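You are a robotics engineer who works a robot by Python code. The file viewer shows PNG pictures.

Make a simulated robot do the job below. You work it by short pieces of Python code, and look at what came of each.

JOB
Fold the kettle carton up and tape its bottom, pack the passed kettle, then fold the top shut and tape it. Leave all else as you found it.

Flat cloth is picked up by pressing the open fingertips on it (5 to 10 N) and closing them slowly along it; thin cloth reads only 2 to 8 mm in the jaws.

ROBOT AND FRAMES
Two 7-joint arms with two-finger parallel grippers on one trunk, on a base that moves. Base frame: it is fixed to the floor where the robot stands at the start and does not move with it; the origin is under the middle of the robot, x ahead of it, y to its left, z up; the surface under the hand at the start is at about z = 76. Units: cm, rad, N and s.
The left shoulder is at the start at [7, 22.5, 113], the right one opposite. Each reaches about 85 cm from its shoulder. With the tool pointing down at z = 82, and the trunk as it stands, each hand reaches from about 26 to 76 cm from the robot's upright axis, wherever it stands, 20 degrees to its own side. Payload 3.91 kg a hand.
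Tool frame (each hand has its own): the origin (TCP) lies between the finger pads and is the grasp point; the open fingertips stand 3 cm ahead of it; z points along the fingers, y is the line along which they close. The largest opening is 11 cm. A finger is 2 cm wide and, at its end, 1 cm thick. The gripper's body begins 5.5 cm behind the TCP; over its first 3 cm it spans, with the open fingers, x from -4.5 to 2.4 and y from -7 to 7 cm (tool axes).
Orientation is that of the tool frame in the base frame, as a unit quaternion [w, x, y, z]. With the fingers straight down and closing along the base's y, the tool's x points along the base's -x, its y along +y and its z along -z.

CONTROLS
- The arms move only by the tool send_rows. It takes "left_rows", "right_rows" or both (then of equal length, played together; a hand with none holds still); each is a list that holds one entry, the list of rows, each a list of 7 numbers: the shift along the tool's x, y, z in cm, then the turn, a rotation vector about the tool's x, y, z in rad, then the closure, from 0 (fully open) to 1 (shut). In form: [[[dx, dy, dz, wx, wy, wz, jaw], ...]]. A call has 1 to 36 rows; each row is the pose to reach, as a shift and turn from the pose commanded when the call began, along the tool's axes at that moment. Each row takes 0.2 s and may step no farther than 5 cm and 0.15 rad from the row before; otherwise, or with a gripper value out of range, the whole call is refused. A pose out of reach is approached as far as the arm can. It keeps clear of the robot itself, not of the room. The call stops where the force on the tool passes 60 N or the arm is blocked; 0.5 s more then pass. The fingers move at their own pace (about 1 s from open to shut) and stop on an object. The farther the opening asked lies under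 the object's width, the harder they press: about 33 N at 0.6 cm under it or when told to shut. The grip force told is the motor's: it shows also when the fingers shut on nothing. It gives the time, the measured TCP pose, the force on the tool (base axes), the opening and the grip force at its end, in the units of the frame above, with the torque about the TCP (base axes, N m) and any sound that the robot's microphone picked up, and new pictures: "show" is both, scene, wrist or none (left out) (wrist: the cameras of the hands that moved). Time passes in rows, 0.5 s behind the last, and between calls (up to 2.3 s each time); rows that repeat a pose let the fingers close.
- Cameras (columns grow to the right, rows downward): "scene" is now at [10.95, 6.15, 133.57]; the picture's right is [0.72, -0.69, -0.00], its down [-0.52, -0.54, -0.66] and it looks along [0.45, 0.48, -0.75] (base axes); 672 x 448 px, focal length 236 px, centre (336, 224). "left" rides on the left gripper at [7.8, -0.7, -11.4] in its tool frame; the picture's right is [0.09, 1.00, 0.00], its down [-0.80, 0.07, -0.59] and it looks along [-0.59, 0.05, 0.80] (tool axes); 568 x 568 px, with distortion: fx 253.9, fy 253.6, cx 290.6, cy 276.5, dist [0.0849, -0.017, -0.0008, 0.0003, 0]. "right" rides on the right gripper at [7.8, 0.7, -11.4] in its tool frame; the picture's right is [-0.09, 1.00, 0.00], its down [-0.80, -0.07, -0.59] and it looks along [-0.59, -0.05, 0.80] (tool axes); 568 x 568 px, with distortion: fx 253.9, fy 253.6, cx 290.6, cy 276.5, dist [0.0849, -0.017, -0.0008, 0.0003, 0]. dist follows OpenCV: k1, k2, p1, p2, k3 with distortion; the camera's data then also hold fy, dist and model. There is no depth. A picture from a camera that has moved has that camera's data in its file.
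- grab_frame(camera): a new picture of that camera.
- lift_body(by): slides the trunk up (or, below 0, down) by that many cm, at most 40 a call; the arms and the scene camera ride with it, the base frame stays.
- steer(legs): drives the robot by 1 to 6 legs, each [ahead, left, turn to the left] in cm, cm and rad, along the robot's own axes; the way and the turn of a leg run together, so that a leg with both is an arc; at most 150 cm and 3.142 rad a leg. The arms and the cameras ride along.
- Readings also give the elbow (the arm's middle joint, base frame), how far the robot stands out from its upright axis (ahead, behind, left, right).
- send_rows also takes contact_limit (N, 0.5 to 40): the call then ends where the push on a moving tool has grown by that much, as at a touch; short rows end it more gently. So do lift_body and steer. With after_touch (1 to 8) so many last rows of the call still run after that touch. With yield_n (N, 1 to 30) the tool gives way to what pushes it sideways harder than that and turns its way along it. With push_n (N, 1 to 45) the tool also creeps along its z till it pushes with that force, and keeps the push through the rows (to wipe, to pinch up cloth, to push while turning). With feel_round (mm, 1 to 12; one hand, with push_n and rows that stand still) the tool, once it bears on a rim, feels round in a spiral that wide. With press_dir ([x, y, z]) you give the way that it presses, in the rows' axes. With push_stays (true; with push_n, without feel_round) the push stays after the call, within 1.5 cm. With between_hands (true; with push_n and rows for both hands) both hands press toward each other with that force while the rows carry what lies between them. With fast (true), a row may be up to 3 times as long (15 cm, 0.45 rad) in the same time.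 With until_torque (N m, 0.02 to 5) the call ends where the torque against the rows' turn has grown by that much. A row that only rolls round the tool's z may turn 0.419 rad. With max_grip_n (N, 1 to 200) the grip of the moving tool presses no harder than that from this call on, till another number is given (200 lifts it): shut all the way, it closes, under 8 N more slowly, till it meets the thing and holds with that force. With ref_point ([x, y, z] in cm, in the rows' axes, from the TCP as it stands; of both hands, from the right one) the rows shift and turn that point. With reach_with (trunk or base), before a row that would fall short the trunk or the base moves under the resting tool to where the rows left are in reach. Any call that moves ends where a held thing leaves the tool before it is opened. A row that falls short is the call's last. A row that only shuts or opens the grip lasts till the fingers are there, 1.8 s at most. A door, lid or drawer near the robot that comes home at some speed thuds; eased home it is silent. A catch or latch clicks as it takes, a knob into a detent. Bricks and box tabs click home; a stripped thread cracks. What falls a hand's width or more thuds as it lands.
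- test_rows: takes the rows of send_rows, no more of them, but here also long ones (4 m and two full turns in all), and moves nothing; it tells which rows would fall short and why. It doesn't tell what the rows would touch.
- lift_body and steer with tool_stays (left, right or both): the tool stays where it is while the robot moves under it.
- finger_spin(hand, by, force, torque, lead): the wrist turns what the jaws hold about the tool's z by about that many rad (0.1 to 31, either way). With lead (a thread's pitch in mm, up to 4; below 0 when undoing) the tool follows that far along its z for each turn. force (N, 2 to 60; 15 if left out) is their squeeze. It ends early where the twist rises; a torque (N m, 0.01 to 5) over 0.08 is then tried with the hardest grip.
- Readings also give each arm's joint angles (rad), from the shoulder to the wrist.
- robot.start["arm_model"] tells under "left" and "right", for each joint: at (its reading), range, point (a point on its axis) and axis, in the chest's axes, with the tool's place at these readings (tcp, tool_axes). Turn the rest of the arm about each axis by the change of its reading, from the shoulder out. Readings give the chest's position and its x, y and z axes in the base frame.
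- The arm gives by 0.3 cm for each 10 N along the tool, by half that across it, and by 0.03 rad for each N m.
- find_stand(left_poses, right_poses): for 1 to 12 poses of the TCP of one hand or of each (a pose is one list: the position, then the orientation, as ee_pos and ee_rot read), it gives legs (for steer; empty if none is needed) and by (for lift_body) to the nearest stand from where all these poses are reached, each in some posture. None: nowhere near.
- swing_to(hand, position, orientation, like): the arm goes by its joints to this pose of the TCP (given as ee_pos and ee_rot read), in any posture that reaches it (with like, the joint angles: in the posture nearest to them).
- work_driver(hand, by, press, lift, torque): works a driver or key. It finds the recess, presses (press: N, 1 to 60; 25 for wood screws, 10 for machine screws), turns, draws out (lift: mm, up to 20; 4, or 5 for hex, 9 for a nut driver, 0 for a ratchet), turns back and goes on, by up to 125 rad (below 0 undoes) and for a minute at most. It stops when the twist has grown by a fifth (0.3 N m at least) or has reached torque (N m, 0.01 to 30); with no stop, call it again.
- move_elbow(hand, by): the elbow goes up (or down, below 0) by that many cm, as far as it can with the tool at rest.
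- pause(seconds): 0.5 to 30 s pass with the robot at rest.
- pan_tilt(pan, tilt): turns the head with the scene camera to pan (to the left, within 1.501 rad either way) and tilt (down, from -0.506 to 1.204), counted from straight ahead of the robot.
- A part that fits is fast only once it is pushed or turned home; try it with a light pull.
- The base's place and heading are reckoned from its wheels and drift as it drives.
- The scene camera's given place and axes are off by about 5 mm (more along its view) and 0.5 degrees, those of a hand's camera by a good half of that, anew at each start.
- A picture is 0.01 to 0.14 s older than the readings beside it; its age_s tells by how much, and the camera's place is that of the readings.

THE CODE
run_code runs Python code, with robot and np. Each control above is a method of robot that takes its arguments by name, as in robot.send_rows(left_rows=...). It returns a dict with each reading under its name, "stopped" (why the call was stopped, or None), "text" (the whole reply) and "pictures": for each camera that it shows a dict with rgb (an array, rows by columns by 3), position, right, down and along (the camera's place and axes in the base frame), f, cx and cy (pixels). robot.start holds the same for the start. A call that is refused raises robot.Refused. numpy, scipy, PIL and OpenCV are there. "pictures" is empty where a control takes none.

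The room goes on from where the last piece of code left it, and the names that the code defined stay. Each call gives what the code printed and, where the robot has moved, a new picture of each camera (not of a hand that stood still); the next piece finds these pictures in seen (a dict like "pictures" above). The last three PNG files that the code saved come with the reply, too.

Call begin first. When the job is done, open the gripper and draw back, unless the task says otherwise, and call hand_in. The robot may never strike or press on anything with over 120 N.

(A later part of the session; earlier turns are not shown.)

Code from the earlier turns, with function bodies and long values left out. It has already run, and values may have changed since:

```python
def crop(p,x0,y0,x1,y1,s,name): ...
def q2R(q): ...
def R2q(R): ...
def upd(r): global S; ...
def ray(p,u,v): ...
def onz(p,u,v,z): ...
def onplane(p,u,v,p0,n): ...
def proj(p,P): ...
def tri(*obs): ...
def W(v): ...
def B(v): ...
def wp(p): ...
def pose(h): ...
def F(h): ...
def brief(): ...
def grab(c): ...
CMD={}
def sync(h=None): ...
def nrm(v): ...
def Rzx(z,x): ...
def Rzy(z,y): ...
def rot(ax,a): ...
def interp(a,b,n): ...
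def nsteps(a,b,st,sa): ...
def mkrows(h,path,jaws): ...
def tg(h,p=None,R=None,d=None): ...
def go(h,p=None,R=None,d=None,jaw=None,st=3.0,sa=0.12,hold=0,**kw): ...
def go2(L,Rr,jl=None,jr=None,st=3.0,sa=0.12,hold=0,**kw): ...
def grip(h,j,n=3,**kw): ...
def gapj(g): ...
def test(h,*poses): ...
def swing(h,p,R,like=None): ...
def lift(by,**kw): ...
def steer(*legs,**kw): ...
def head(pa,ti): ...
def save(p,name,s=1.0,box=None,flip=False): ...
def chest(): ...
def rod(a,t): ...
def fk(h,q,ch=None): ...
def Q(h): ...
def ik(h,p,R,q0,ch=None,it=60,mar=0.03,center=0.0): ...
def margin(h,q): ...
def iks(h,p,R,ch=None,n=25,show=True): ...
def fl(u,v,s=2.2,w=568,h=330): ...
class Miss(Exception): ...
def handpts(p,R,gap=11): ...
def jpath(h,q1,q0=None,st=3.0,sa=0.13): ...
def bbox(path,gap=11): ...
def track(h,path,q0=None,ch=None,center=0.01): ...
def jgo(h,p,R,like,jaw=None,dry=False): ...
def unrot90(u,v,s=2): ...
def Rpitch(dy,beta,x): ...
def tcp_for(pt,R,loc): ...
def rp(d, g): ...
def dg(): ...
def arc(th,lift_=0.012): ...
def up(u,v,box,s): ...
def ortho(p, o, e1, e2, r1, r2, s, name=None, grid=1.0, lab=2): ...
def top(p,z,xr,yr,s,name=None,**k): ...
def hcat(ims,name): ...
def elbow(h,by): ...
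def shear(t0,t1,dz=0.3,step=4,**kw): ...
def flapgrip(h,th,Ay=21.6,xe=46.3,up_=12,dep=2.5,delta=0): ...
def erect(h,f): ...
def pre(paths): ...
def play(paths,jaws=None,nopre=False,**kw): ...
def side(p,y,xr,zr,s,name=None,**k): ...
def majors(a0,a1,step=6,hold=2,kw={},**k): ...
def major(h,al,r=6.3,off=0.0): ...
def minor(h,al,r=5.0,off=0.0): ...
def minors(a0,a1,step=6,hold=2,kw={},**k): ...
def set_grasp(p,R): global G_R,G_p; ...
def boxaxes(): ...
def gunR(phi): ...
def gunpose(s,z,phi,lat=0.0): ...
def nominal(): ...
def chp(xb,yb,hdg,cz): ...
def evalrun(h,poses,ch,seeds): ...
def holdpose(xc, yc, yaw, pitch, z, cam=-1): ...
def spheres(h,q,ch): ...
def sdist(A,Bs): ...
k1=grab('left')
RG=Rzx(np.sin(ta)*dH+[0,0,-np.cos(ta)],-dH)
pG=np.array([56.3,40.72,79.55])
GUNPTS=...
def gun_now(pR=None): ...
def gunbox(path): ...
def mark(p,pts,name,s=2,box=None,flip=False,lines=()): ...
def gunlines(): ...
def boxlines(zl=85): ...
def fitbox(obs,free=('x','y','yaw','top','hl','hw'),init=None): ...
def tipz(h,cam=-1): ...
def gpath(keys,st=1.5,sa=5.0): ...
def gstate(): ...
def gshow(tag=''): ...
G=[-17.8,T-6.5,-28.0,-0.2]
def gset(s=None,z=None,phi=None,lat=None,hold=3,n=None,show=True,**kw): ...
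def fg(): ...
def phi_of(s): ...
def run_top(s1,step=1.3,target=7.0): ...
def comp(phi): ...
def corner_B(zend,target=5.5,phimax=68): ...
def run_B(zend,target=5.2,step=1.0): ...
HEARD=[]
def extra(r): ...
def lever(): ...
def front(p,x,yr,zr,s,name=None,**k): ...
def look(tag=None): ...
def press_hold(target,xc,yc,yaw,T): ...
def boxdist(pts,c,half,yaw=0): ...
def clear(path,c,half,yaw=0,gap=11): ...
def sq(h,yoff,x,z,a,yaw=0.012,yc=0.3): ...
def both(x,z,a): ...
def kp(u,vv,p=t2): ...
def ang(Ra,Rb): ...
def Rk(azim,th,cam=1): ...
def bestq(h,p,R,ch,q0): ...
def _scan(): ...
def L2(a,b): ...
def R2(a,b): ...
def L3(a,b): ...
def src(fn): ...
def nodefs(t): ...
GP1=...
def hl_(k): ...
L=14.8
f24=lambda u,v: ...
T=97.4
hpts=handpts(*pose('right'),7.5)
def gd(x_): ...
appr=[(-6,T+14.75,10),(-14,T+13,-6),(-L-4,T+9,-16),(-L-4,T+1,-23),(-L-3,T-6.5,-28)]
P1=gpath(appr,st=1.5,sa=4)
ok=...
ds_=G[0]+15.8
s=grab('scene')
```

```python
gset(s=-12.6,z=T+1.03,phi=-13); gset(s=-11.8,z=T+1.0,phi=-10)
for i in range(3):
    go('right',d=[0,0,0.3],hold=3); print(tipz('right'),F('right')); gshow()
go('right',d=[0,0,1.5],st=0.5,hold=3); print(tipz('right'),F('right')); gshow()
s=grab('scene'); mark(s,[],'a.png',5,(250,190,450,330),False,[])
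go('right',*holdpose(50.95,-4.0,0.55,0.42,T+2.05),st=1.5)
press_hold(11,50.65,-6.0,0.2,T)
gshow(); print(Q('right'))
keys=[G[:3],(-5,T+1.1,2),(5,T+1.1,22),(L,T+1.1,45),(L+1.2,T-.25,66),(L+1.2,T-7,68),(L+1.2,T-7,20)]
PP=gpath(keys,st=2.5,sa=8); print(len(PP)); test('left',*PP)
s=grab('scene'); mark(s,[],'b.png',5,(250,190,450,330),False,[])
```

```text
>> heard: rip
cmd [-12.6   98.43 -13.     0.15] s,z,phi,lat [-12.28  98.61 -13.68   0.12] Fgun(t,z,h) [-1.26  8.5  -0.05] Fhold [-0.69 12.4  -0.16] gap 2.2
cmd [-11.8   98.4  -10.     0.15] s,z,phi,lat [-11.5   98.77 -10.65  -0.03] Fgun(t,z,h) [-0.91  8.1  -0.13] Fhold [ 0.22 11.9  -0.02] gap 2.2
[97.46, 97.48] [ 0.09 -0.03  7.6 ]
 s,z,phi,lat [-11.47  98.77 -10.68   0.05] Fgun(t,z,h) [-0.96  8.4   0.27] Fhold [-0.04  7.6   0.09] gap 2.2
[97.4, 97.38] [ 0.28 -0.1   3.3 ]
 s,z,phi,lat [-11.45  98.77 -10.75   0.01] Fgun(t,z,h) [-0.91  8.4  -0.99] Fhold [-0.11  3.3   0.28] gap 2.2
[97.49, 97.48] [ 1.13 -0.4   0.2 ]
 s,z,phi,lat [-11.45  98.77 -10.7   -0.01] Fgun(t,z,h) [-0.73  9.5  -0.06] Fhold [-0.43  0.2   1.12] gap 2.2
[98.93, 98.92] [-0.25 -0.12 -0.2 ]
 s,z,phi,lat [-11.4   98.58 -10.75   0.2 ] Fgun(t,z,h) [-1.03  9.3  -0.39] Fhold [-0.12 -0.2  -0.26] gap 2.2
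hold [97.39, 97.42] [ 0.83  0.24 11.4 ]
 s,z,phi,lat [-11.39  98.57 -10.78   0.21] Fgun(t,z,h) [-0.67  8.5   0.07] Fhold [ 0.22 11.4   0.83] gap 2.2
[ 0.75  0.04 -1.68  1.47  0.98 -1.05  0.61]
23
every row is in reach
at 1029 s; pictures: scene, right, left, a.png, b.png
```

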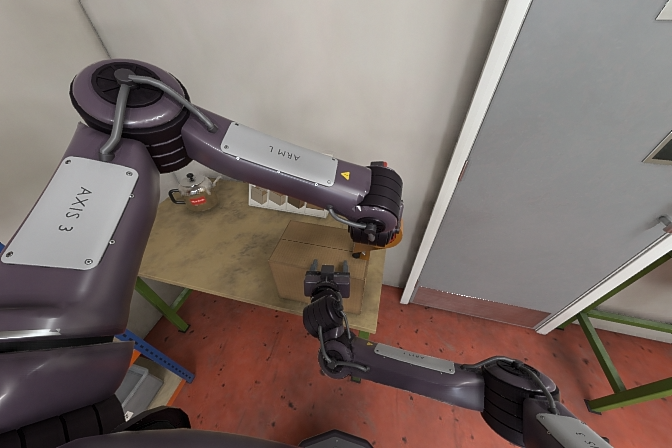

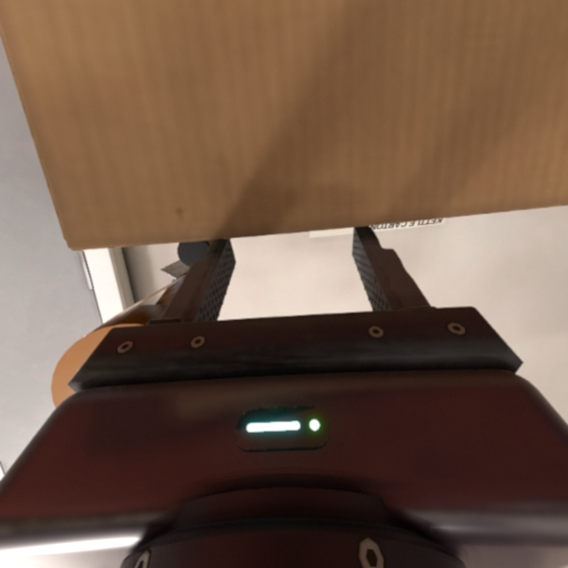

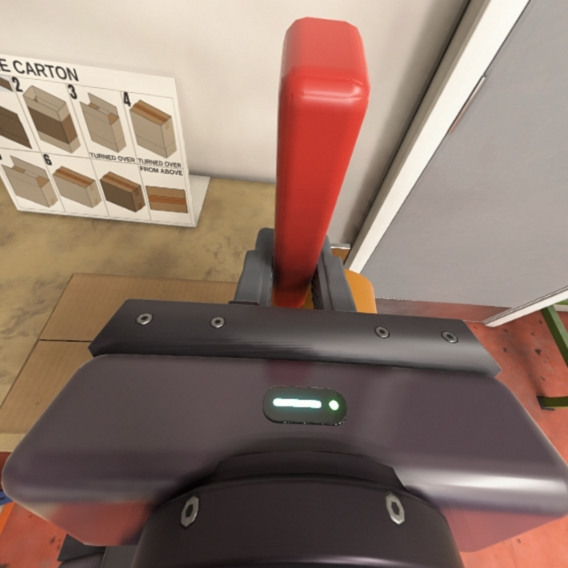

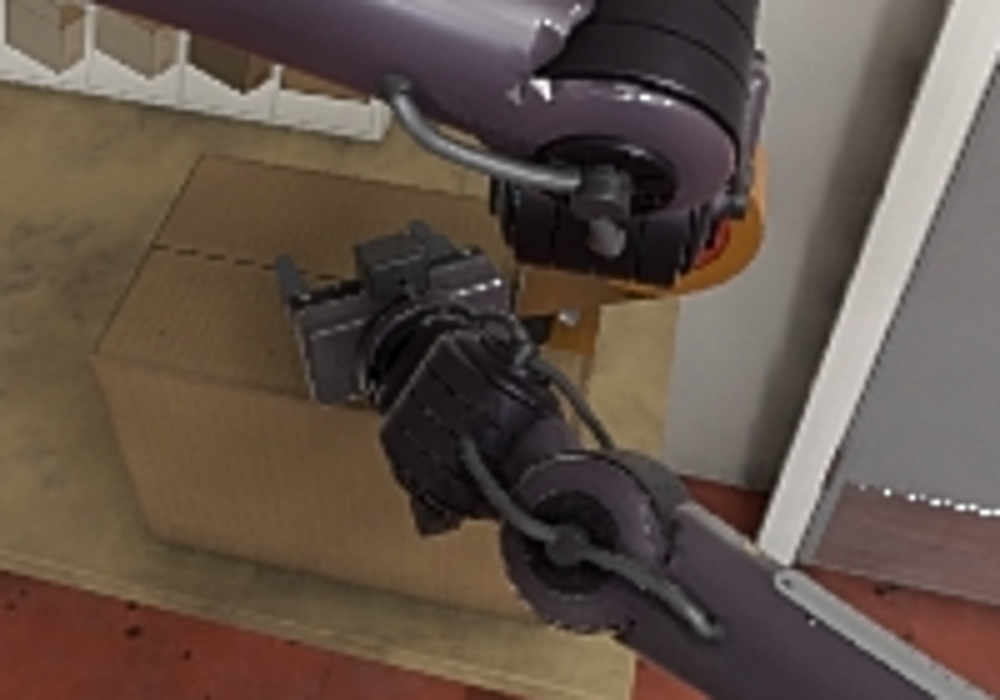

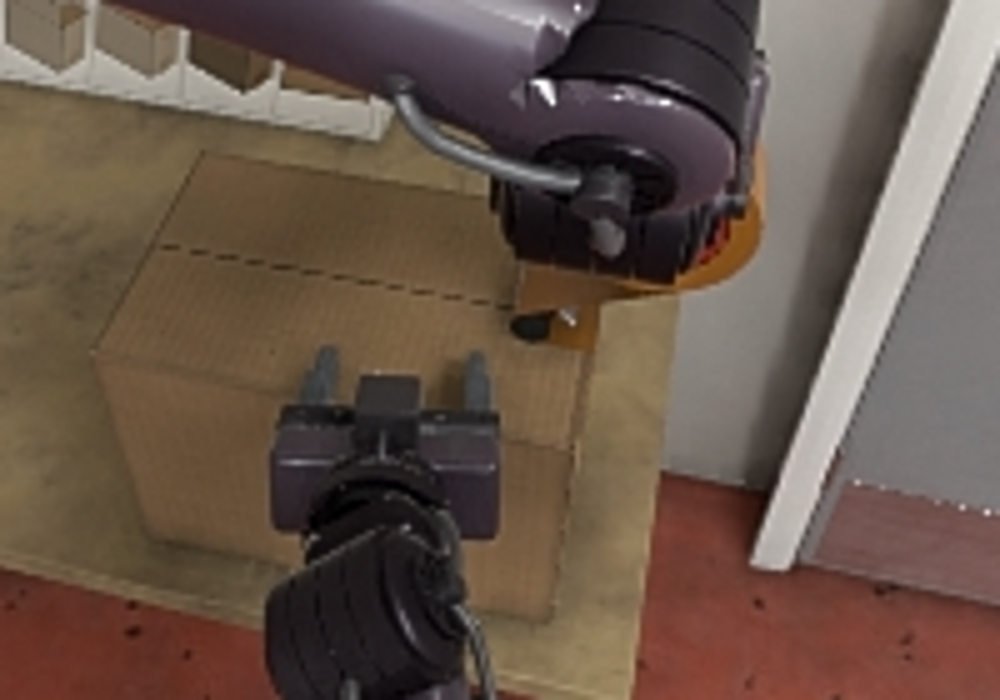

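```python
run_top(0)
s=grab('scene'); mark(s,[],'b.png',5,(250,190,450,330),False,[])
```

```text
cmd [-10.5   98.43  -7.71   0.07] s,z,phi,lat [-10.24  98.69  -8.2   -0.07] Fgun(t,z,h) [-1.94  7.   -0.53] Fhold [ 0.55 11.4   0.53] gap 2.2
  >> heard: rip
cmd [-9.2  98.43 -5.41  0.1 ] s,z,phi,lat [-8.87 98.7  -5.88 -0.05] Fgun(t,z,h) [-1.57 10.3  -0.92] Fhold [ 0.02 11.7   0.22] gap 2.2
cmd [-7.9  98.51 -3.12  0.12] s,z,phi,lat [-7.58 98.68 -3.38 -0.02] Fgun(t,z,h) [-0.65  7.6  -0.25] Fhold [ 0.32 11.    0.55] gap 2.2
  >> heard: rip
cmd [-6.6  98.52 -0.82  0.13] s,z,phi,lat [-6.41 98.8  -0.88  0.01] Fgun(t,z,h) [-0.71 10.   -0.38] Fhold [-0.14 11.4   0.37] gap 2.2
  >> heard: rip
cmd [-5.3  98.59  1.47  0.12] s,z,phi,lat [-5.15 98.72  1.36  0.03] Fgun(t,z,h) [-0.21  8.2   1.1 ] Fhold [ 0.24 11.4   0.2 ] gap 2.2
cmd [-4.   98.61  4.    0.11] s,z,phi,lat [-3.72 98.81  4.07 -0.03] Fgun(t,z,h) [-0.55  7.5  -0.53] Fhold [ 0.58 12.    0.44] gap 2.2
  >> heard: rip
cmd [-2.7  98.62  6.6   0.12] s,z,phi,lat [-2.66 98.88  6.9   0.04] Fgun(t,z,h) [-0.78  8.4  -0.19] Fhold [ 0.21 11.1   0.29] gap 2.2
cmd [-1.4  98.66  9.2   0.11] s,z,phi,lat [-1.2  98.83  9.11 -0.08] Fgun(t,z,h) [-0.37  7.    0.4 ] Fhold [ 0.19 11.7   0.07] gap 2.2
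  >> heard: rip
cmd [-0.1  98.66 11.8   0.14] s,z,phi,lat [ 0.19 98.64 12.01  0.05] Fgun(t,z,h) [-0.48  6.8  -1.26] Fhold [-0.06 11.8   0.73] gap 2.2
cmd [ 0.   98.65 12.    0.12] s,z,phi,lat [ 0.18 98.86 12.1  -0.  ] Fgun(t,z,h) [-1.4   7.9  -0.54] Fhold [ 0.39 12.   -0.17] gap 2.2
at 1042 s; pictures: scene, left, b.png
```

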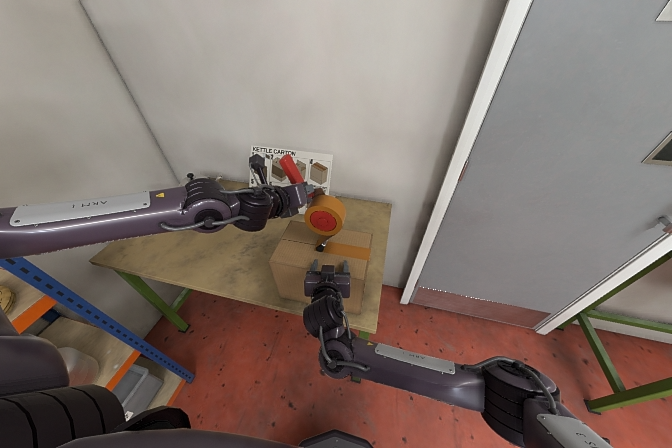

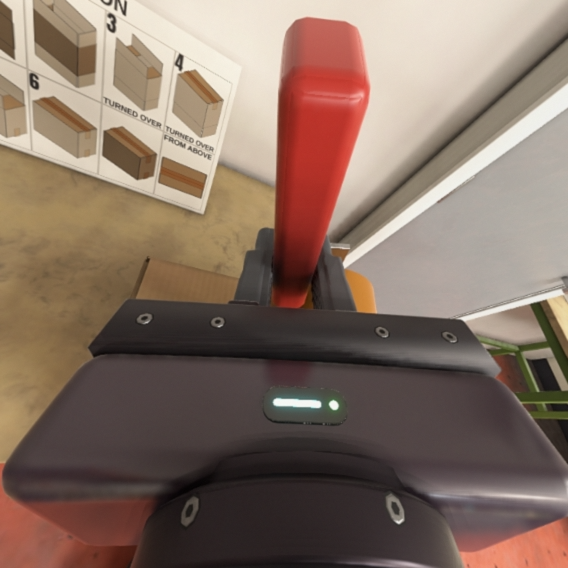

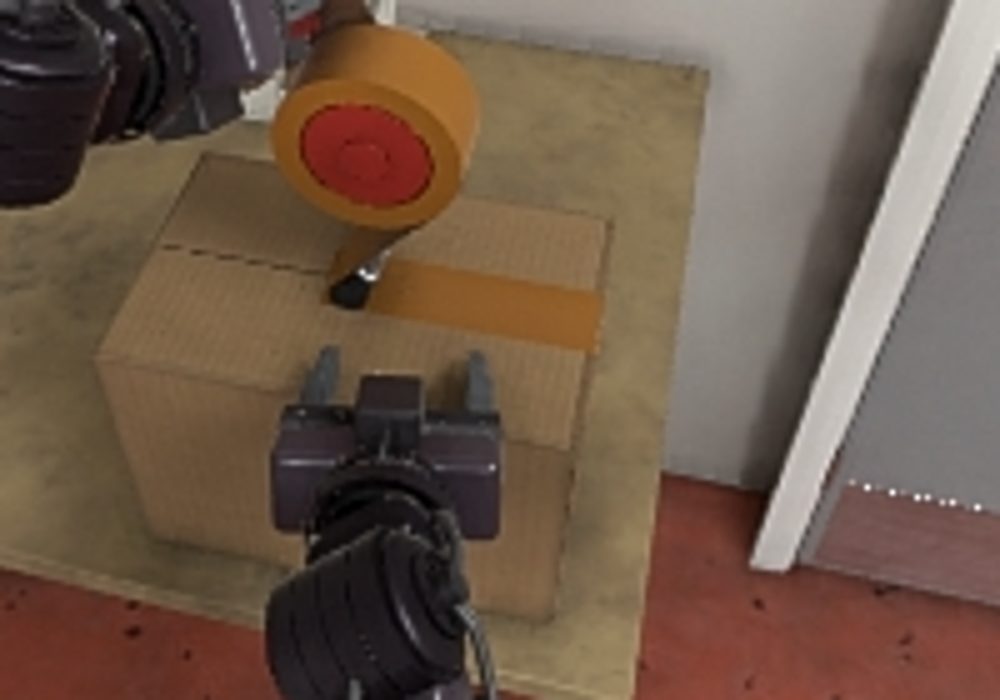

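```python
run_top(13.0)
s=grab('scene'); mark(s,[],'a.png',5,(220,180,420,320),False,[])
for i in range(3):
    if F('right')[2]>14: break
    go('right',d=[0,0,-0.12],hold=3)
corner_B(T-1.05)
s=grab('scene'); mark(s,[],'b.png',5,(200,180,400,320),False,[])
```

```text
cmd [ 1.3  98.67 14.6   0.12] s,z,phi,lat [ 1.58 98.77 14.65 -0.07] Fgun(t,z,h) [0.12 8.7  0.26] Fhold [ 0.14 12.1  -0.37] gap 2.2
  >> heard: rip
cmd [ 2.6  98.71 17.2   0.15] s,z,phi,lat [ 2.81 98.79 17.62  0.11] Fgun(t,z,h) [-0.03  5.7  -0.76] Fhold [-0.09 11.7   0.5 ] gap 2.2
cmd [ 3.9  98.68 19.8   0.11] s,z,phi,lat [ 4.   98.69 20.2  -0.  ] Fgun(t,z,h) [-0.13  7.3   0.06] Fhold [-0.14 11.6   0.37] gap 2.2
  >> heard: rip
cmd [ 5.2  98.69 22.41  0.11] s,z,phi,lat [ 5.34 98.8  23.07  0.01] Fgun(t,z,h) [-1.6   6.6  -0.29] Fhold [ 0.34 12.2   0.24] gap 2.2
cmd [ 6.5  98.68 25.06  0.11] s,z,phi,lat [ 6.54 98.8  25.66  0.1 ] Fgun(t,z,h) [-1.29  6.6   0.58] Fhold [ 0.45 11.8  -0.04] gap 2.2
  >> heard: rip
cmd [ 7.8  98.67 27.71  0.06] s,z,phi,lat [ 7.84 98.81 28.29 -0.05] Fgun(t,z,h) [-0.83  7.2   0.22] Fhold [ 0.38 11.7   0.68] gap 2.2
cmd [ 9.1  98.67 30.37  0.08] s,z,phi,lat [ 9.09 98.86 31.11 -0.13] Fgun(t,z,h) [ 0.26  7.5  -0.12] Fhold [ 0.02 11.4   0.22] gap 2.2
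  >> heard: rip
cmd [10.4  98.68 33.02  0.13] s,z,phi,lat [10.5  98.93 33.59  0.  ] Fgun(t,z,h) [-1.71  7.   -0.01] Fhold [-0.35 11.5   0.08] gap 2.2
cmd [11.7  98.68 35.67  0.13] s,z,phi,lat [11.65 98.91 36.42 -0.14] Fgun(t,z,h) [-0.8   6.6   0.12] Fhold [-0.22 11.7   0.02] gap 2.2
  >> heard: rip
cmd [13.   98.68 38.33  0.19] s,z,phi,lat [13.14 98.84 38.65 -0.01] Fgun(t,z,h) [-0.34  6.8  -0.24] Fhold [-0.94 11.4   0.5 ] gap 2.2
cmd [13.31 98.68 42.33  0.19] s,z,phi,lat [13.48 98.92 42.75 -0.05] Fgun(t,z,h) [-0.35  6.3   0.08] Fhold [ 0.1  14.8   0.57] gap 2.2
cmd [13.64 98.7  46.33  0.19] s,z,phi,lat [13.74 98.95 46.9   0.02] Fgun(t,z,h) [-0.85  5.4  -0.86] Fhold [-0.38 15.9   1.57] gap 2.2
cmd [13.99 98.7  50.33  0.19] s,z,phi,lat [14.19 98.95 50.74  0.04] Fgun(t,z,h) [-0.47  4.2   0.68] Fhold [-0.27 15.7   0.43] gap 2.2
cmd [14.38 98.63 54.33  0.19] s,z,phi,lat [14.75 98.74 54.45 -0.01] Fgun(t,z,h) [ 2.57  5.3  -0.84] Fhold [-0.26 15.9   0.12] gap 2.2
cmd [14.68 98.46 58.33  0.19] s,z,phi,lat [15.28 98.36 58.02 -0.03] Fgun(t,z,h) [ 4.93  5.   -0.58] Fhold [ 0.2  16.6   0.61] gap 2.2
cmd [14.92 98.23 62.33  0.19] s,z,phi,lat [15.26 98.3  62.78  0.08] Fgun(t,z,h) [ 3.    6.   -0.57] Fhold [-0.27 15.7   0.43] gap 2.2
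cmd [15.18 98.02 66.33  0.19] s,z,phi,lat [15.34 98.16 66.78  0.03] Fgun(t,z,h) [ 2.71  4.8  -1.21] Fhold [ 0.27 16.    0.42] gap 2.2
  >> heard: rip
cmd [15.45 97.8  68.    0.19] s,z,phi,lat [15.95 97.01 66.75 -0.05] Fgun(t,z,h) [3.48 0.3  0.15] Fhold [ 1.06 16.    0.3 ] gap 2.2
cmd [15.4  97.5  68.    0.19] s,z,phi,lat [16.02 96.88 66.86 -0.13] Fgun(t,z,h) [2.54 0.7  0.65] Fhold [ 0.68 16.2   0.47] gap 2.2
cmd [15.37 97.19 68.    0.19] s,z,phi,lat [16.13 96.62 66.86  0.02] Fgun(t,z,h) [2.81 0.4  0.22] Fhold [-0.03 16.9   0.63] gap 2.2
cmd [15.33 96.89 68.    0.19] s,z,phi,lat [16.09 96.21 66.54 -0.03] Fgun(t,z,h) [ 3.92 -0.1   0.11] Fhold [-0.3  16.5  -0.33] gap 2.2
at 1070 s; pictures: scene, left, a.png, b.png
```

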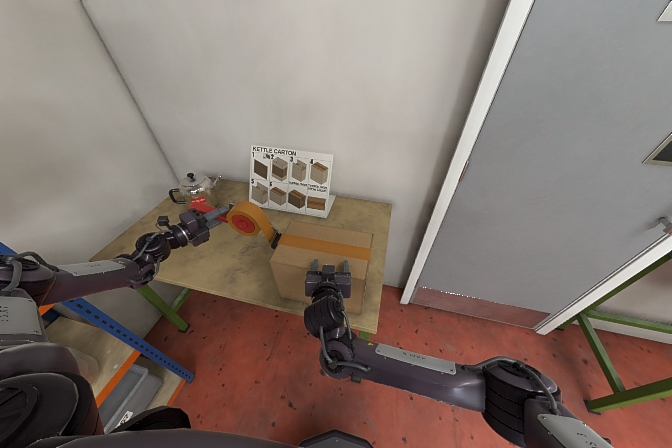

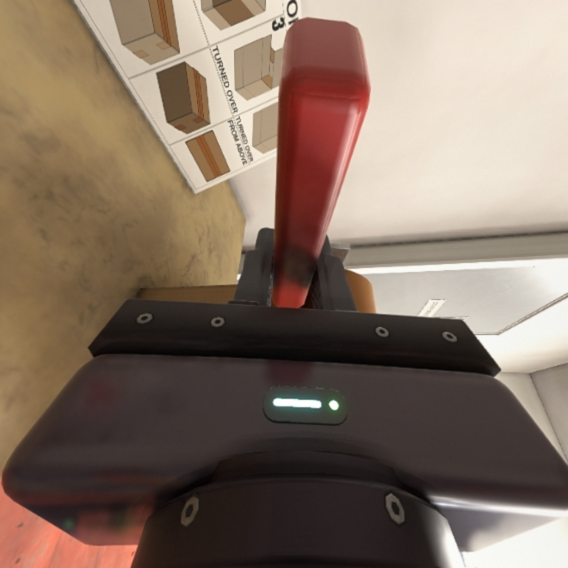

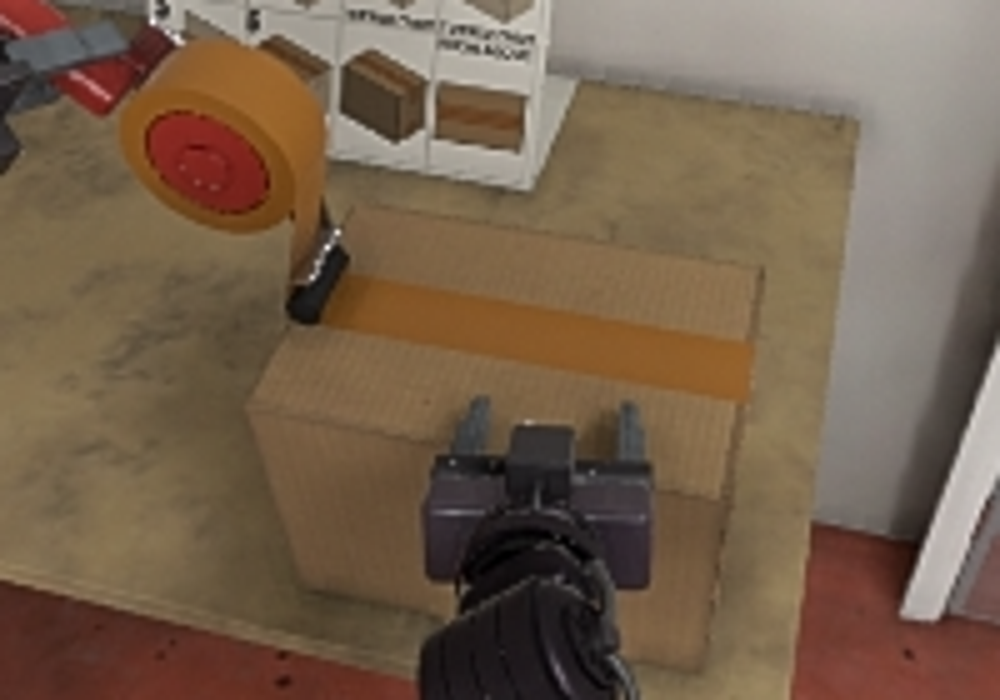

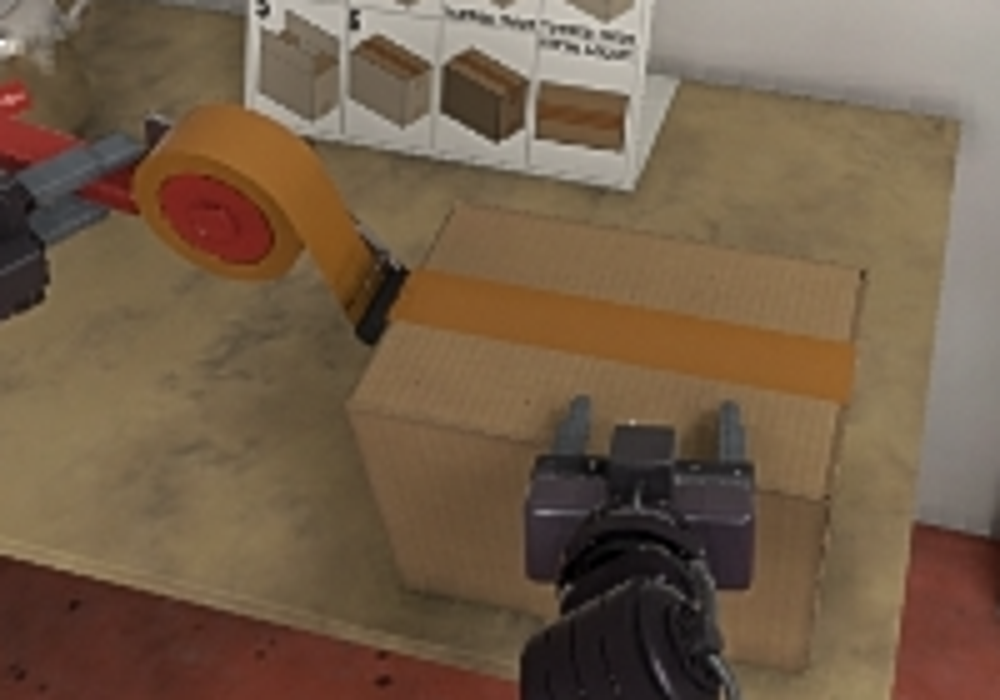

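```python
for i in range(4):
    gset(s=G[0]-0.1)
    if fg()[0]>4.8: break
run_B(T-7.65)
s=grab('scene'); mark(s,[],'b.png',5,(190,180,390,330),False,[])
```

```text
cmd [15.23 96.89 68.    0.19] s,z,phi,lat [16.07 96.17 66.46 -0.02] Fgun(t,z,h) [ 5.38  1.1  -0.62] Fhold [-0.32 16.6  -0.01] gap 2.2
  >> heard: rip
cmd [15.24 95.89 68.    0.19] s,z,phi,lat [16.08 95.09 66.54  0.05] Fgun(t,z,h) [ 5.3   0.8  -0.44] Fhold [ 0.3  16.7   1.18] gap 2.2
cmd [15.24 94.89 68.    0.19] s,z,phi,lat [16.06 94.08 66.46  0.08] Fgun(t,z,h) [4.19 1.   0.53] Fhold [-0.83 16.9   0.22] gap 2.2
  >> heard: rip
cmd [15.19 93.89 68.    0.19] s,z,phi,lat [16.02 93.13 66.46 -0.04] Fgun(t,z,h) [ 5.99  0.7  -0.28] Fhold [-0.74 15.7   1.11] gap 2.2
cmd [15.23 92.89 68.    0.19] s,z,phi,lat [15.98 92.01 66.44 -0.02] Fgun(t,z,h) [ 6.32  0.7  -1.12] Fhold [-1.1  15.9  -0.21] gap 2.2
cmd [15.29 91.89 68.    0.19] s,z,phi,lat [15.93 91.   66.56  0.16] Fgun(t,z,h) [ 3.97  0.9  -0.3 ] Fhold [-0.01 16.8   0.32] gap 2.2
cmd [15.23 90.89 68.    0.19] s,z,phi,lat [15.94 90.11 66.61  0.03] Fgun(t,z,h) [ 4.87  1.1  -1.25] Fhold [-0.09 17.1   0.5 ] gap 2.2
cmd [15.21 89.89 68.    0.19] s,z,phi,lat [15.92 89.01 66.46  0.23] Fgun(t,z,h) [ 3.6  -0.4  -0.45] Fhold [-0.22 16.2  -0.83] gap 2.2
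at 1080 s; pictures: scene, left, b.png
```

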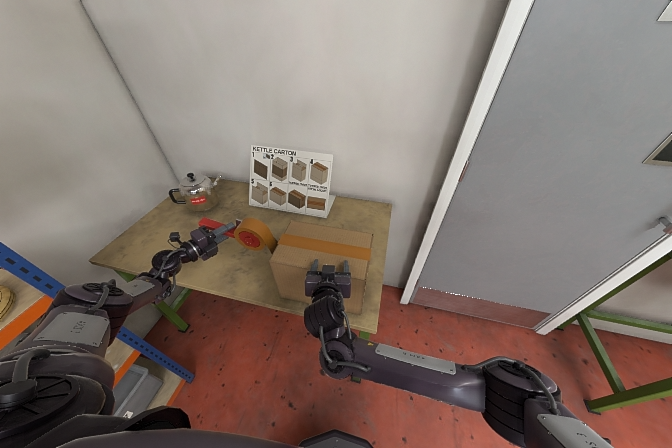

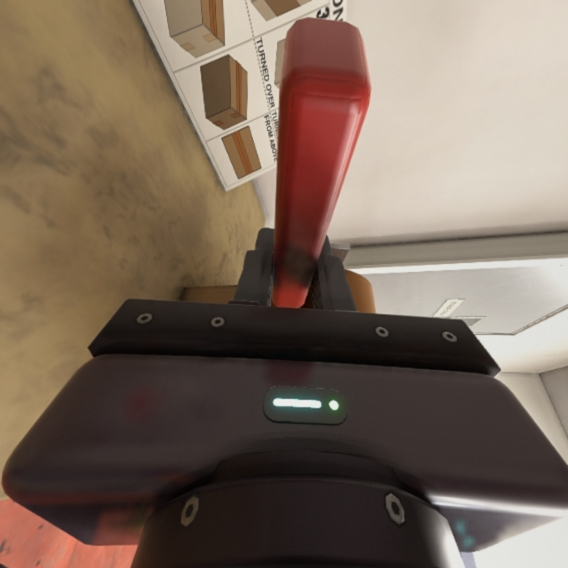

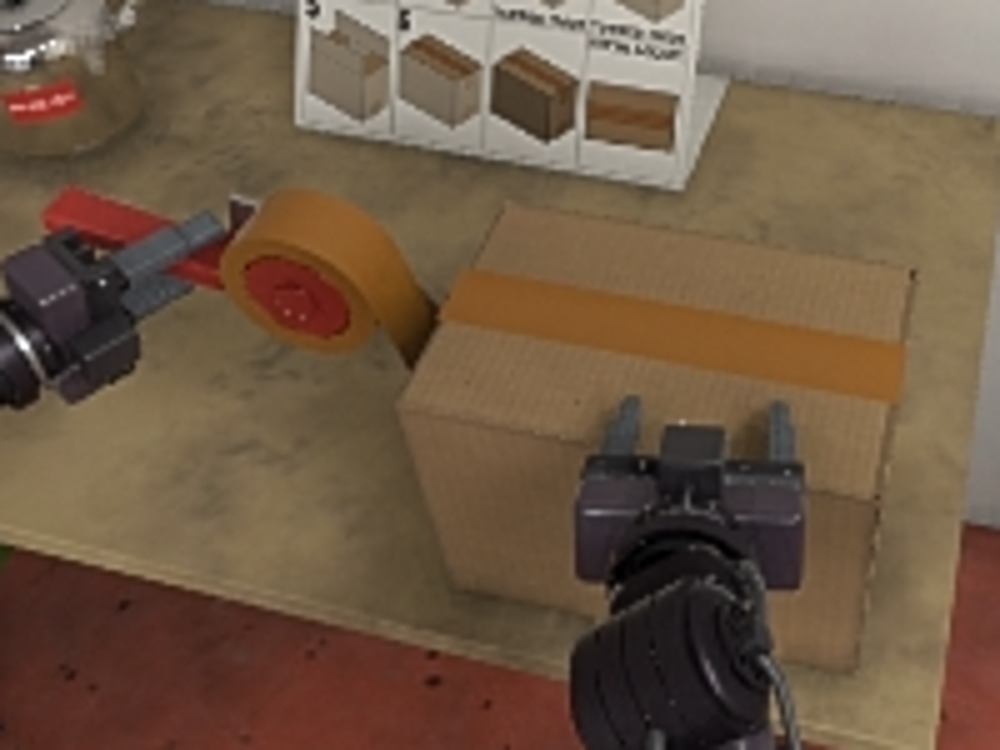

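```python
HEARD.clear()
gset(s=16.1,z=T-8.0,hold=1); gset(s=16.8,hold=2)
gset(s=16.9,z=T-4.25,phi=45,hold=2); gset(phi=26,hold=3)
print(HEARD)
for i in range(9):
    gset(s=G[0]-0.22)
    if any('snap' in x for x in HEARD) or fg()[0]>6: break
print(HEARD)
s=grab('scene'); mark(s,[],'b.png',5,(190,160,390,310),False,[])
```

```text
cmd [16.1  89.4  68.    0.19] s,z,phi,lat [16.35 89.21 68.09  0.33] Fgun(t,z,h) [ 0.22  0.1  -0.02] Fhold [-0.12 17.   -0.26] gap 2.2
cmd [16.8  89.4  68.    0.19] s,z,phi,lat [17.13 89.12 67.93  0.18] Fgun(t,z,h) [-0.43 -0.5  -0.27] Fhold [-0.25 16.6   0.65] gap 2.2
cmd [16.9  93.15 45.    0.19] s,z,phi,lat [16.99 93.11 44.93  0.17] Fgun(t,z,h) [ 0.13  0.4  -0.91] Fhold [-0.15 16.6  -0.16] gap 2.2
cmd [16.9  93.15 26.    0.19] s,z,phi,lat [16.99 93.17 25.87  0.06] Fgun(t,z,h) [-0.39 -0.4   0.17] Fhold [ 0.5  16.3   0.94] gap 2.2
[]
cmd [16.68 93.15 26.    0.19] s,z,phi,lat [16.69 93.13 26.    0.04] Fgun(t,z,h) [-0.17  0.4  -0.39] Fhold [ 0.11 16.   -0.28] gap 2.2
cmd [16.46 93.15 26.    0.19] s,z,phi,lat [16.54 93.31 26.    0.08] Fgun(t,z,h) [-0.99 -0.4   0.91] Fhold [-0.05 15.7   0.41] gap 2.2
cmd [16.24 93.15 26.    0.19] s,z,phi,lat [16.39 93.09 26.    0.02] Fgun(t,z,h) [0.12 1.1  0.26] Fhold [-0.1  15.   -0.57] gap 2.2
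cmd [16.02 93.15 26.    0.19] s,z,phi,lat [16.13 93.16 26.    0.06] Fgun(t,z,h) [-0.09  1.   -0.04] Fhold [-0.73 16.3   0.79] gap 2.2
cmd [15.8  93.15 26.    0.19] s,z,phi,lat [15.93 93.06 25.68 -0.02] Fgun(t,z,h) [2.   1.5  0.66] Fhold [-0.83 15.2  -0.64] gap 2.2
  >> heard: snap
cmd [15.58 93.15 26.    0.19] s,z,phi,lat [16.08 93.08 25.35  0.09] Fgun(t,z,h) [3.16 1.1  0.14] Fhold [-0.15 15.5  -0.16] gap 2.2
['heard: snap']
at 1093 s; pictures: scene, left, b.png
```

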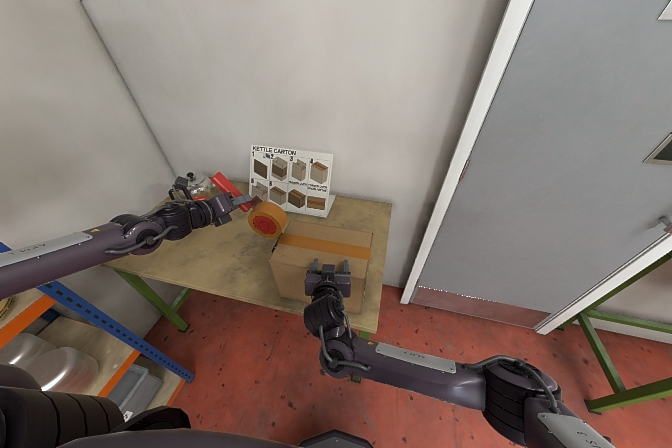

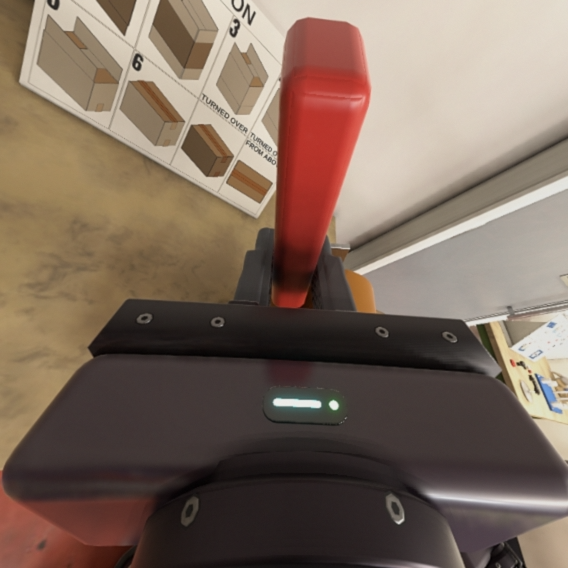

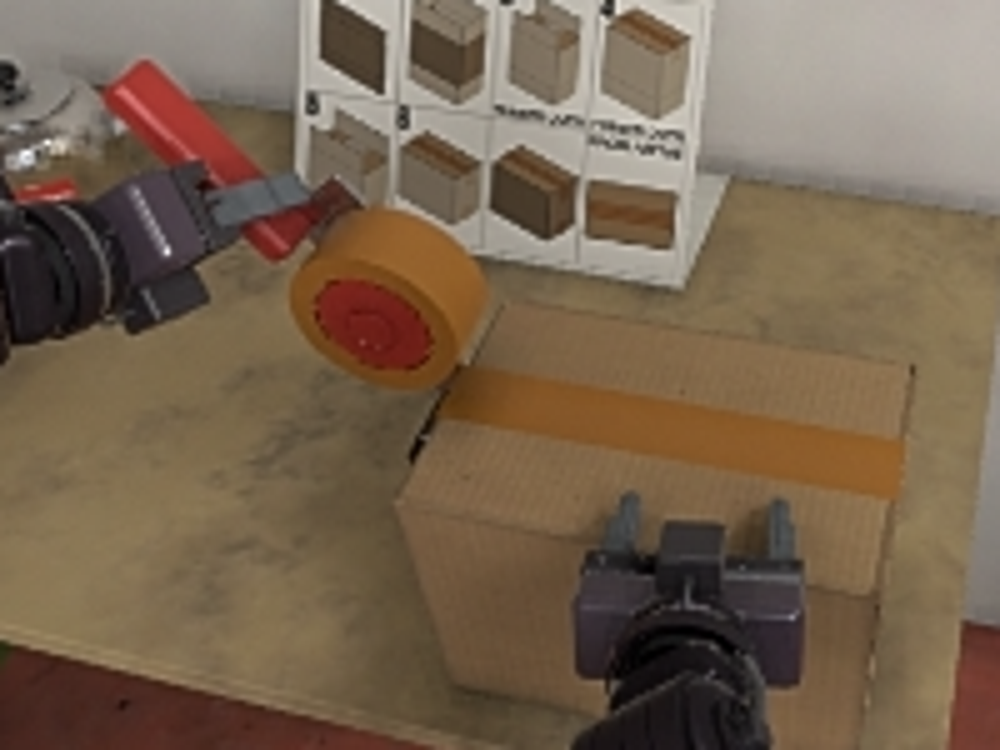

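```python
HEARD.clear()
gset(s=17.5,hold=1); gset(s=20,z=T-3,phi=35); gset(s=26,z=T+6,phi=50,hold=1,n=10)
print(HEARD)
go('right',d=[0,0,2.5],st=0.7)
go('right',[43,-12,T+7],holdpose(50,-6,0.5,0.42,T)[1],st=2)
go('right',[44,-30,T+9],Rzx([1,0.8,-0.6],[0,0,-1]),st=2.5)
go('right',[54,-34,T+11],Rzx([0.2,1,-0.8],[0,0,-1]),st=2.5,hold=2); print(Q('right'))
r22=grab('right'); mark(r22,[],'a.png',2.4,(0,0,568,330),True,[])
s=grab('scene'); mark(s,[],'b.png',5,(220,190,420,330),False,[])
```

```text
cmd [17.5  93.15 26.    0.19] s,z,phi,lat [17.53 93.23 25.87  0.07] Fgun(t,z,h) [-0.61  0.5   0.2 ] Fhold [-0.85 16.2  -0.01] gap 2.2
cmd [20.   94.4  35.    0.19] s,z,phi,lat [19.98 94.33 34.9   0.24] Fgun(t,z,h) [-0.07 -0.    0.19] Fhold [ 0.76 15.2  -0.03] gap 2.2
cmd [ 26.   103.4   50.     0.19] s,z,phi,lat [ 25.99 103.26  49.79   0.  ] Fgun(t,z,h) [ 0.57  0.2  -0.1 ] Fhold [ 0.09 16.1   0.04] gap 2.2
[]
[ 1.21  0.93 -1.26  1.54 -0.93  0.44  0.85]
at 1107 s; pictures: scene, right, left, a.png, b.png
```

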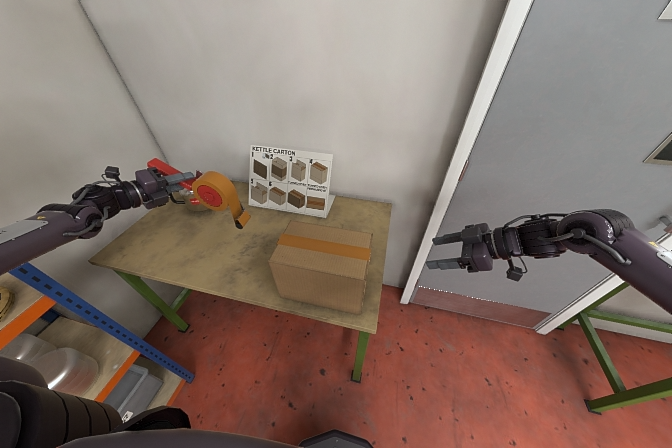

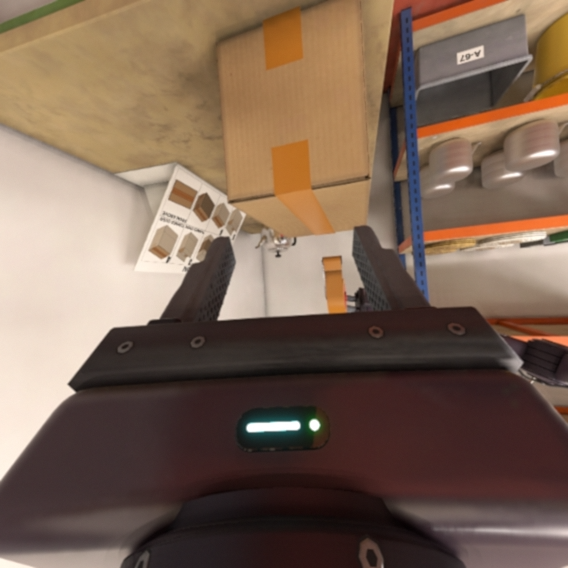

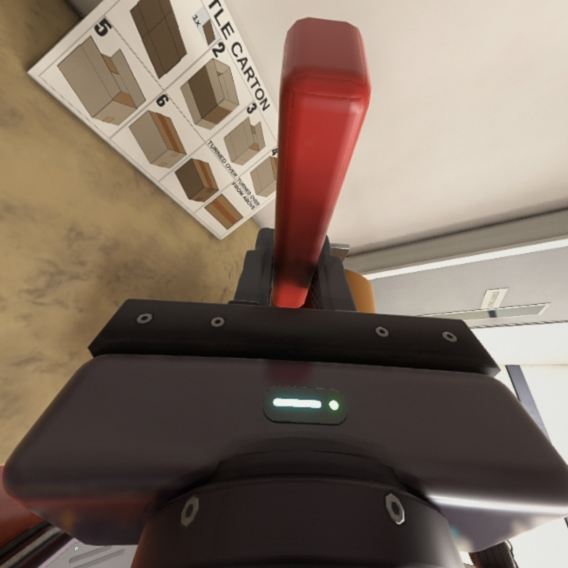

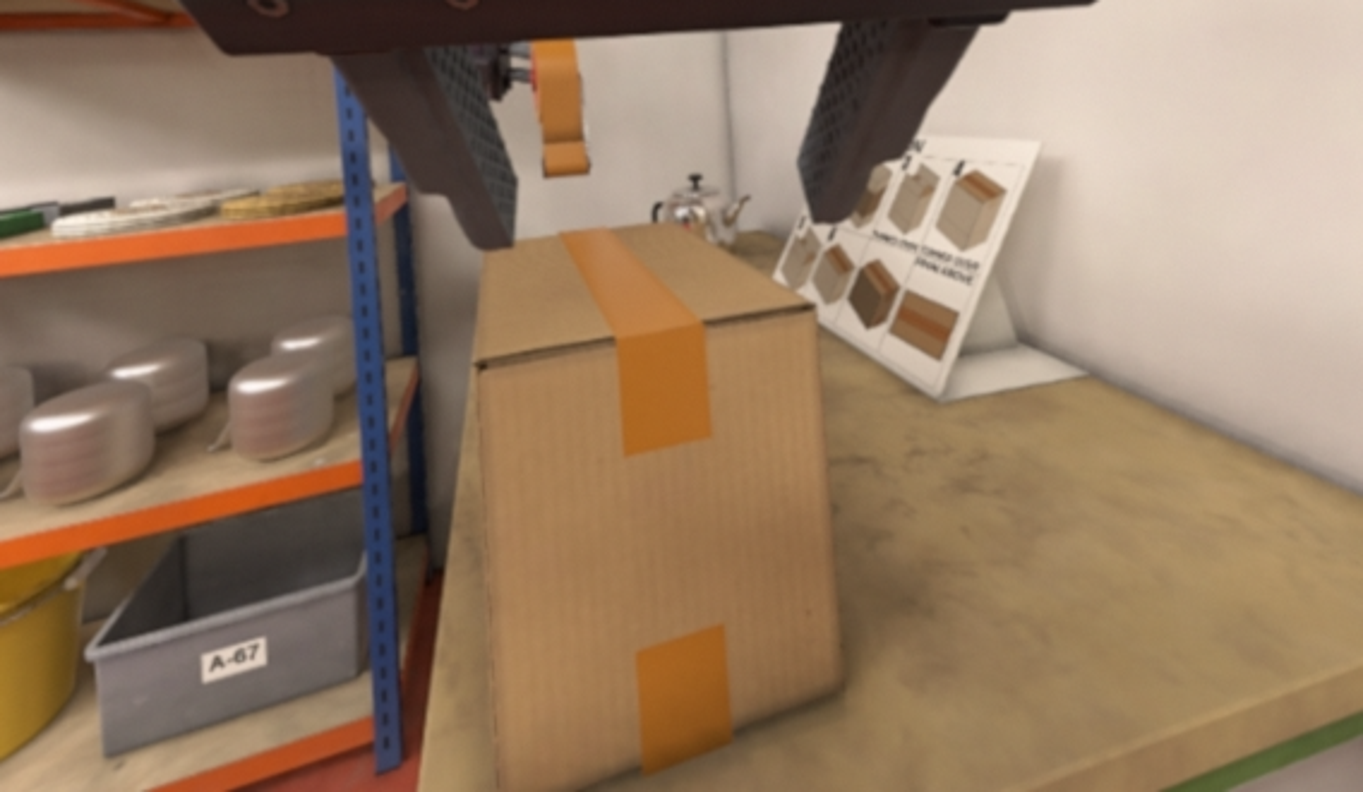

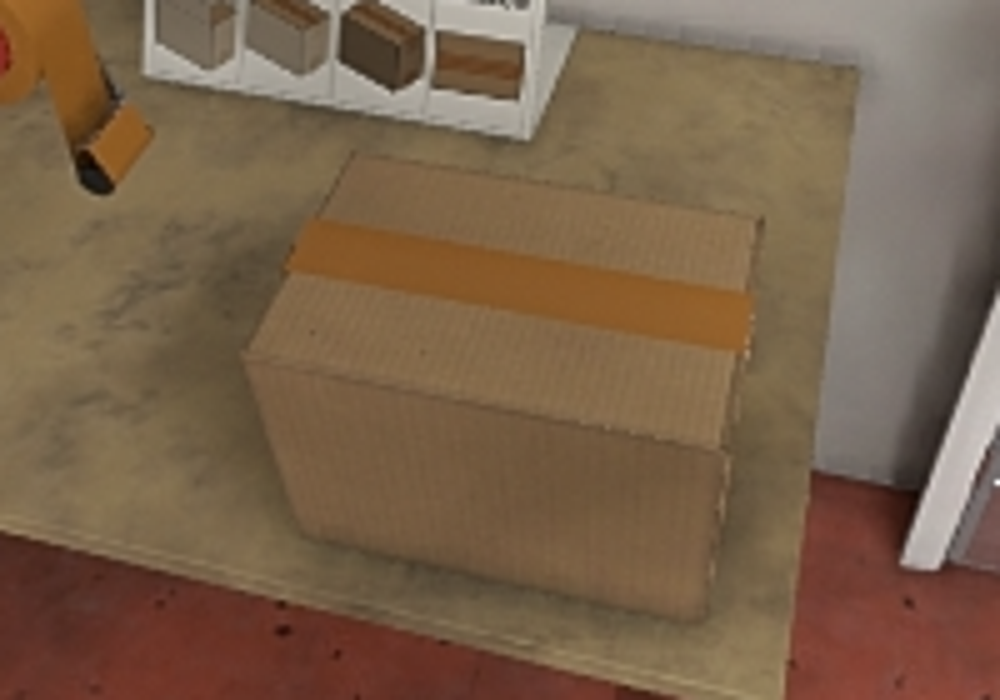

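```python
go('right',[46,-44,114],Rzx([0.7,0.8,-0.8],[0,0,-1]),st=2.5); print(Q('right'))
r=steer([9.0,18.8,0.003],tool_stays='left'); sync(); brief(); print(Q('left'),Q('right'))
path=interp(CMD['left'],(np.array([56.6,42,104]),GP1[1]),24); print(gunbox(path),track('left',path))
test('left',*path)
```

```text
[ 1.    1.57 -1.08  2.16 -0.6   0.18  1.37]
left: p [ 55.74  40.26 115.91] z [ 0.92 -0.34 -0.21] y [ 0.02 -0.5   0.86] F [-1.04  0.05 -4.6 ] T [ 0.3   0.04 -0.02] gap 2.2 grip 32.8 elb [  3.73  49.38 131.24]
right: p [ 55.13 -25.11 114.16] z [ 0.52  0.6  -0.6 ] y [-0.76  0.66 -0.  ] F [ 0.53 -0.61  0.  ] T [0.   0.   0.03] gap 7.48 grip 0.1 elb [ 15.42 -54.2  131.51]
t 1113.2 stopped None base [ 6. -2.] 0.006 chest z 131.9
[ 1.56  1.93 -1.93  2.05  0.07  0.22 -0.71] [ 1.02  1.57 -1.08  2.16 -0.62  0.19  1.38]
(array([ 47.15,  20.45, 100.63]), array([ 77.87,  51.79, 120.42])) (array([ 0.98,  1.41, -1.04,  1.77, -1.14, -0.29,  1.99]), array([0.  , 0.01]), 0.32384597310273566)
every row is in reach
at 1113 s; pictures: scene, right
```

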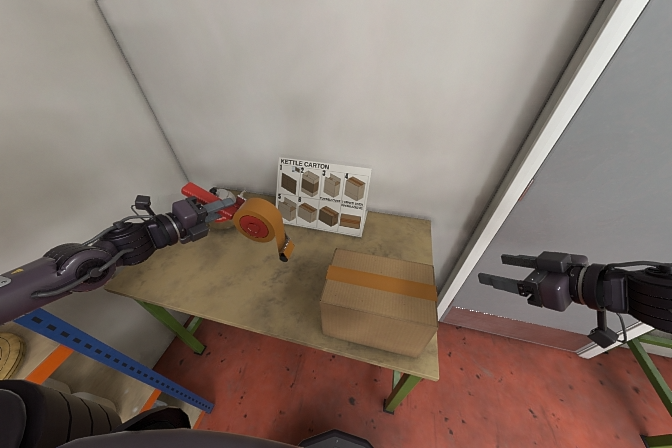

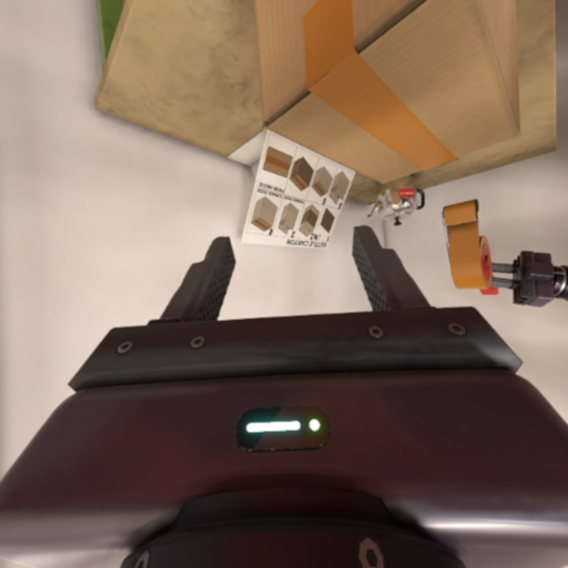

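```python
play({'left':path})
pH=GP1[0]+np.array([-0.25,0.1,0])
go('left',pH+[0,0,3],GP1[1],st=2,hold=3); print(F('left'),Q('left'))
r=go('left',pH+[0,0,-0.4],GP1[1],st=0.2,contact_limit=3.5); brief()
grip('left',gapj(5),5)
go('left',d=-CMD['left'][1][:,2]*6,st=1.5)
go('left',pG-RG[:,2]*14,RG,jaw=0,hold=3)
k10=grab('left'); hcat([top(k1,80.5,(46,80),(34,52),22),top(k10,80.5,(46,80),(34,52),22)],'a.png'); print(Q('left'))
```

```text
[-0.69  0.45 -4.3 ] [ 1.29  1.11 -2.11  1.46 -0.38 -0.26  2.04]
  >> stopped in row 17 (left hand): the force on the tool changed by as much as was asked; the commanded pose now lies on the row's line, as far along as the tool got
left: p [56.64 40.65 79.56] z [ 0.42  0.07 -0.91] y [-0.17  0.99  0.  ] F [ 0.02 -0.54 -2.9 ] T [-0.16  0.29  0.02] gap 2.2 grip 33.2 elb [ 27.46  45.99 125.55]
right: p [ 55.1  -25.14 114.04] z [ 0.52  0.6  -0.6 ] y [-0.76  0.65  0.  ] F [ 0.15 -0.79  0.3 ] T [-0.03 -0.04 -0.01] gap 7.48 grip 0.0 elb [ 15.24 -54.22 132.08]
t 1125.9 stopped stopped in row 17 (left hand): the force on the tool changed by as much as was asked; the commanded pose now lies on the row's line, as far along as the tool got base [ 5.99 -2.01] 0.006 chest z 132.23
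[ 1.42  1.48 -1.98  1.9  -0.64 -0.39  1.99]
at 1130 s; pictures: scene, left, a.png
```

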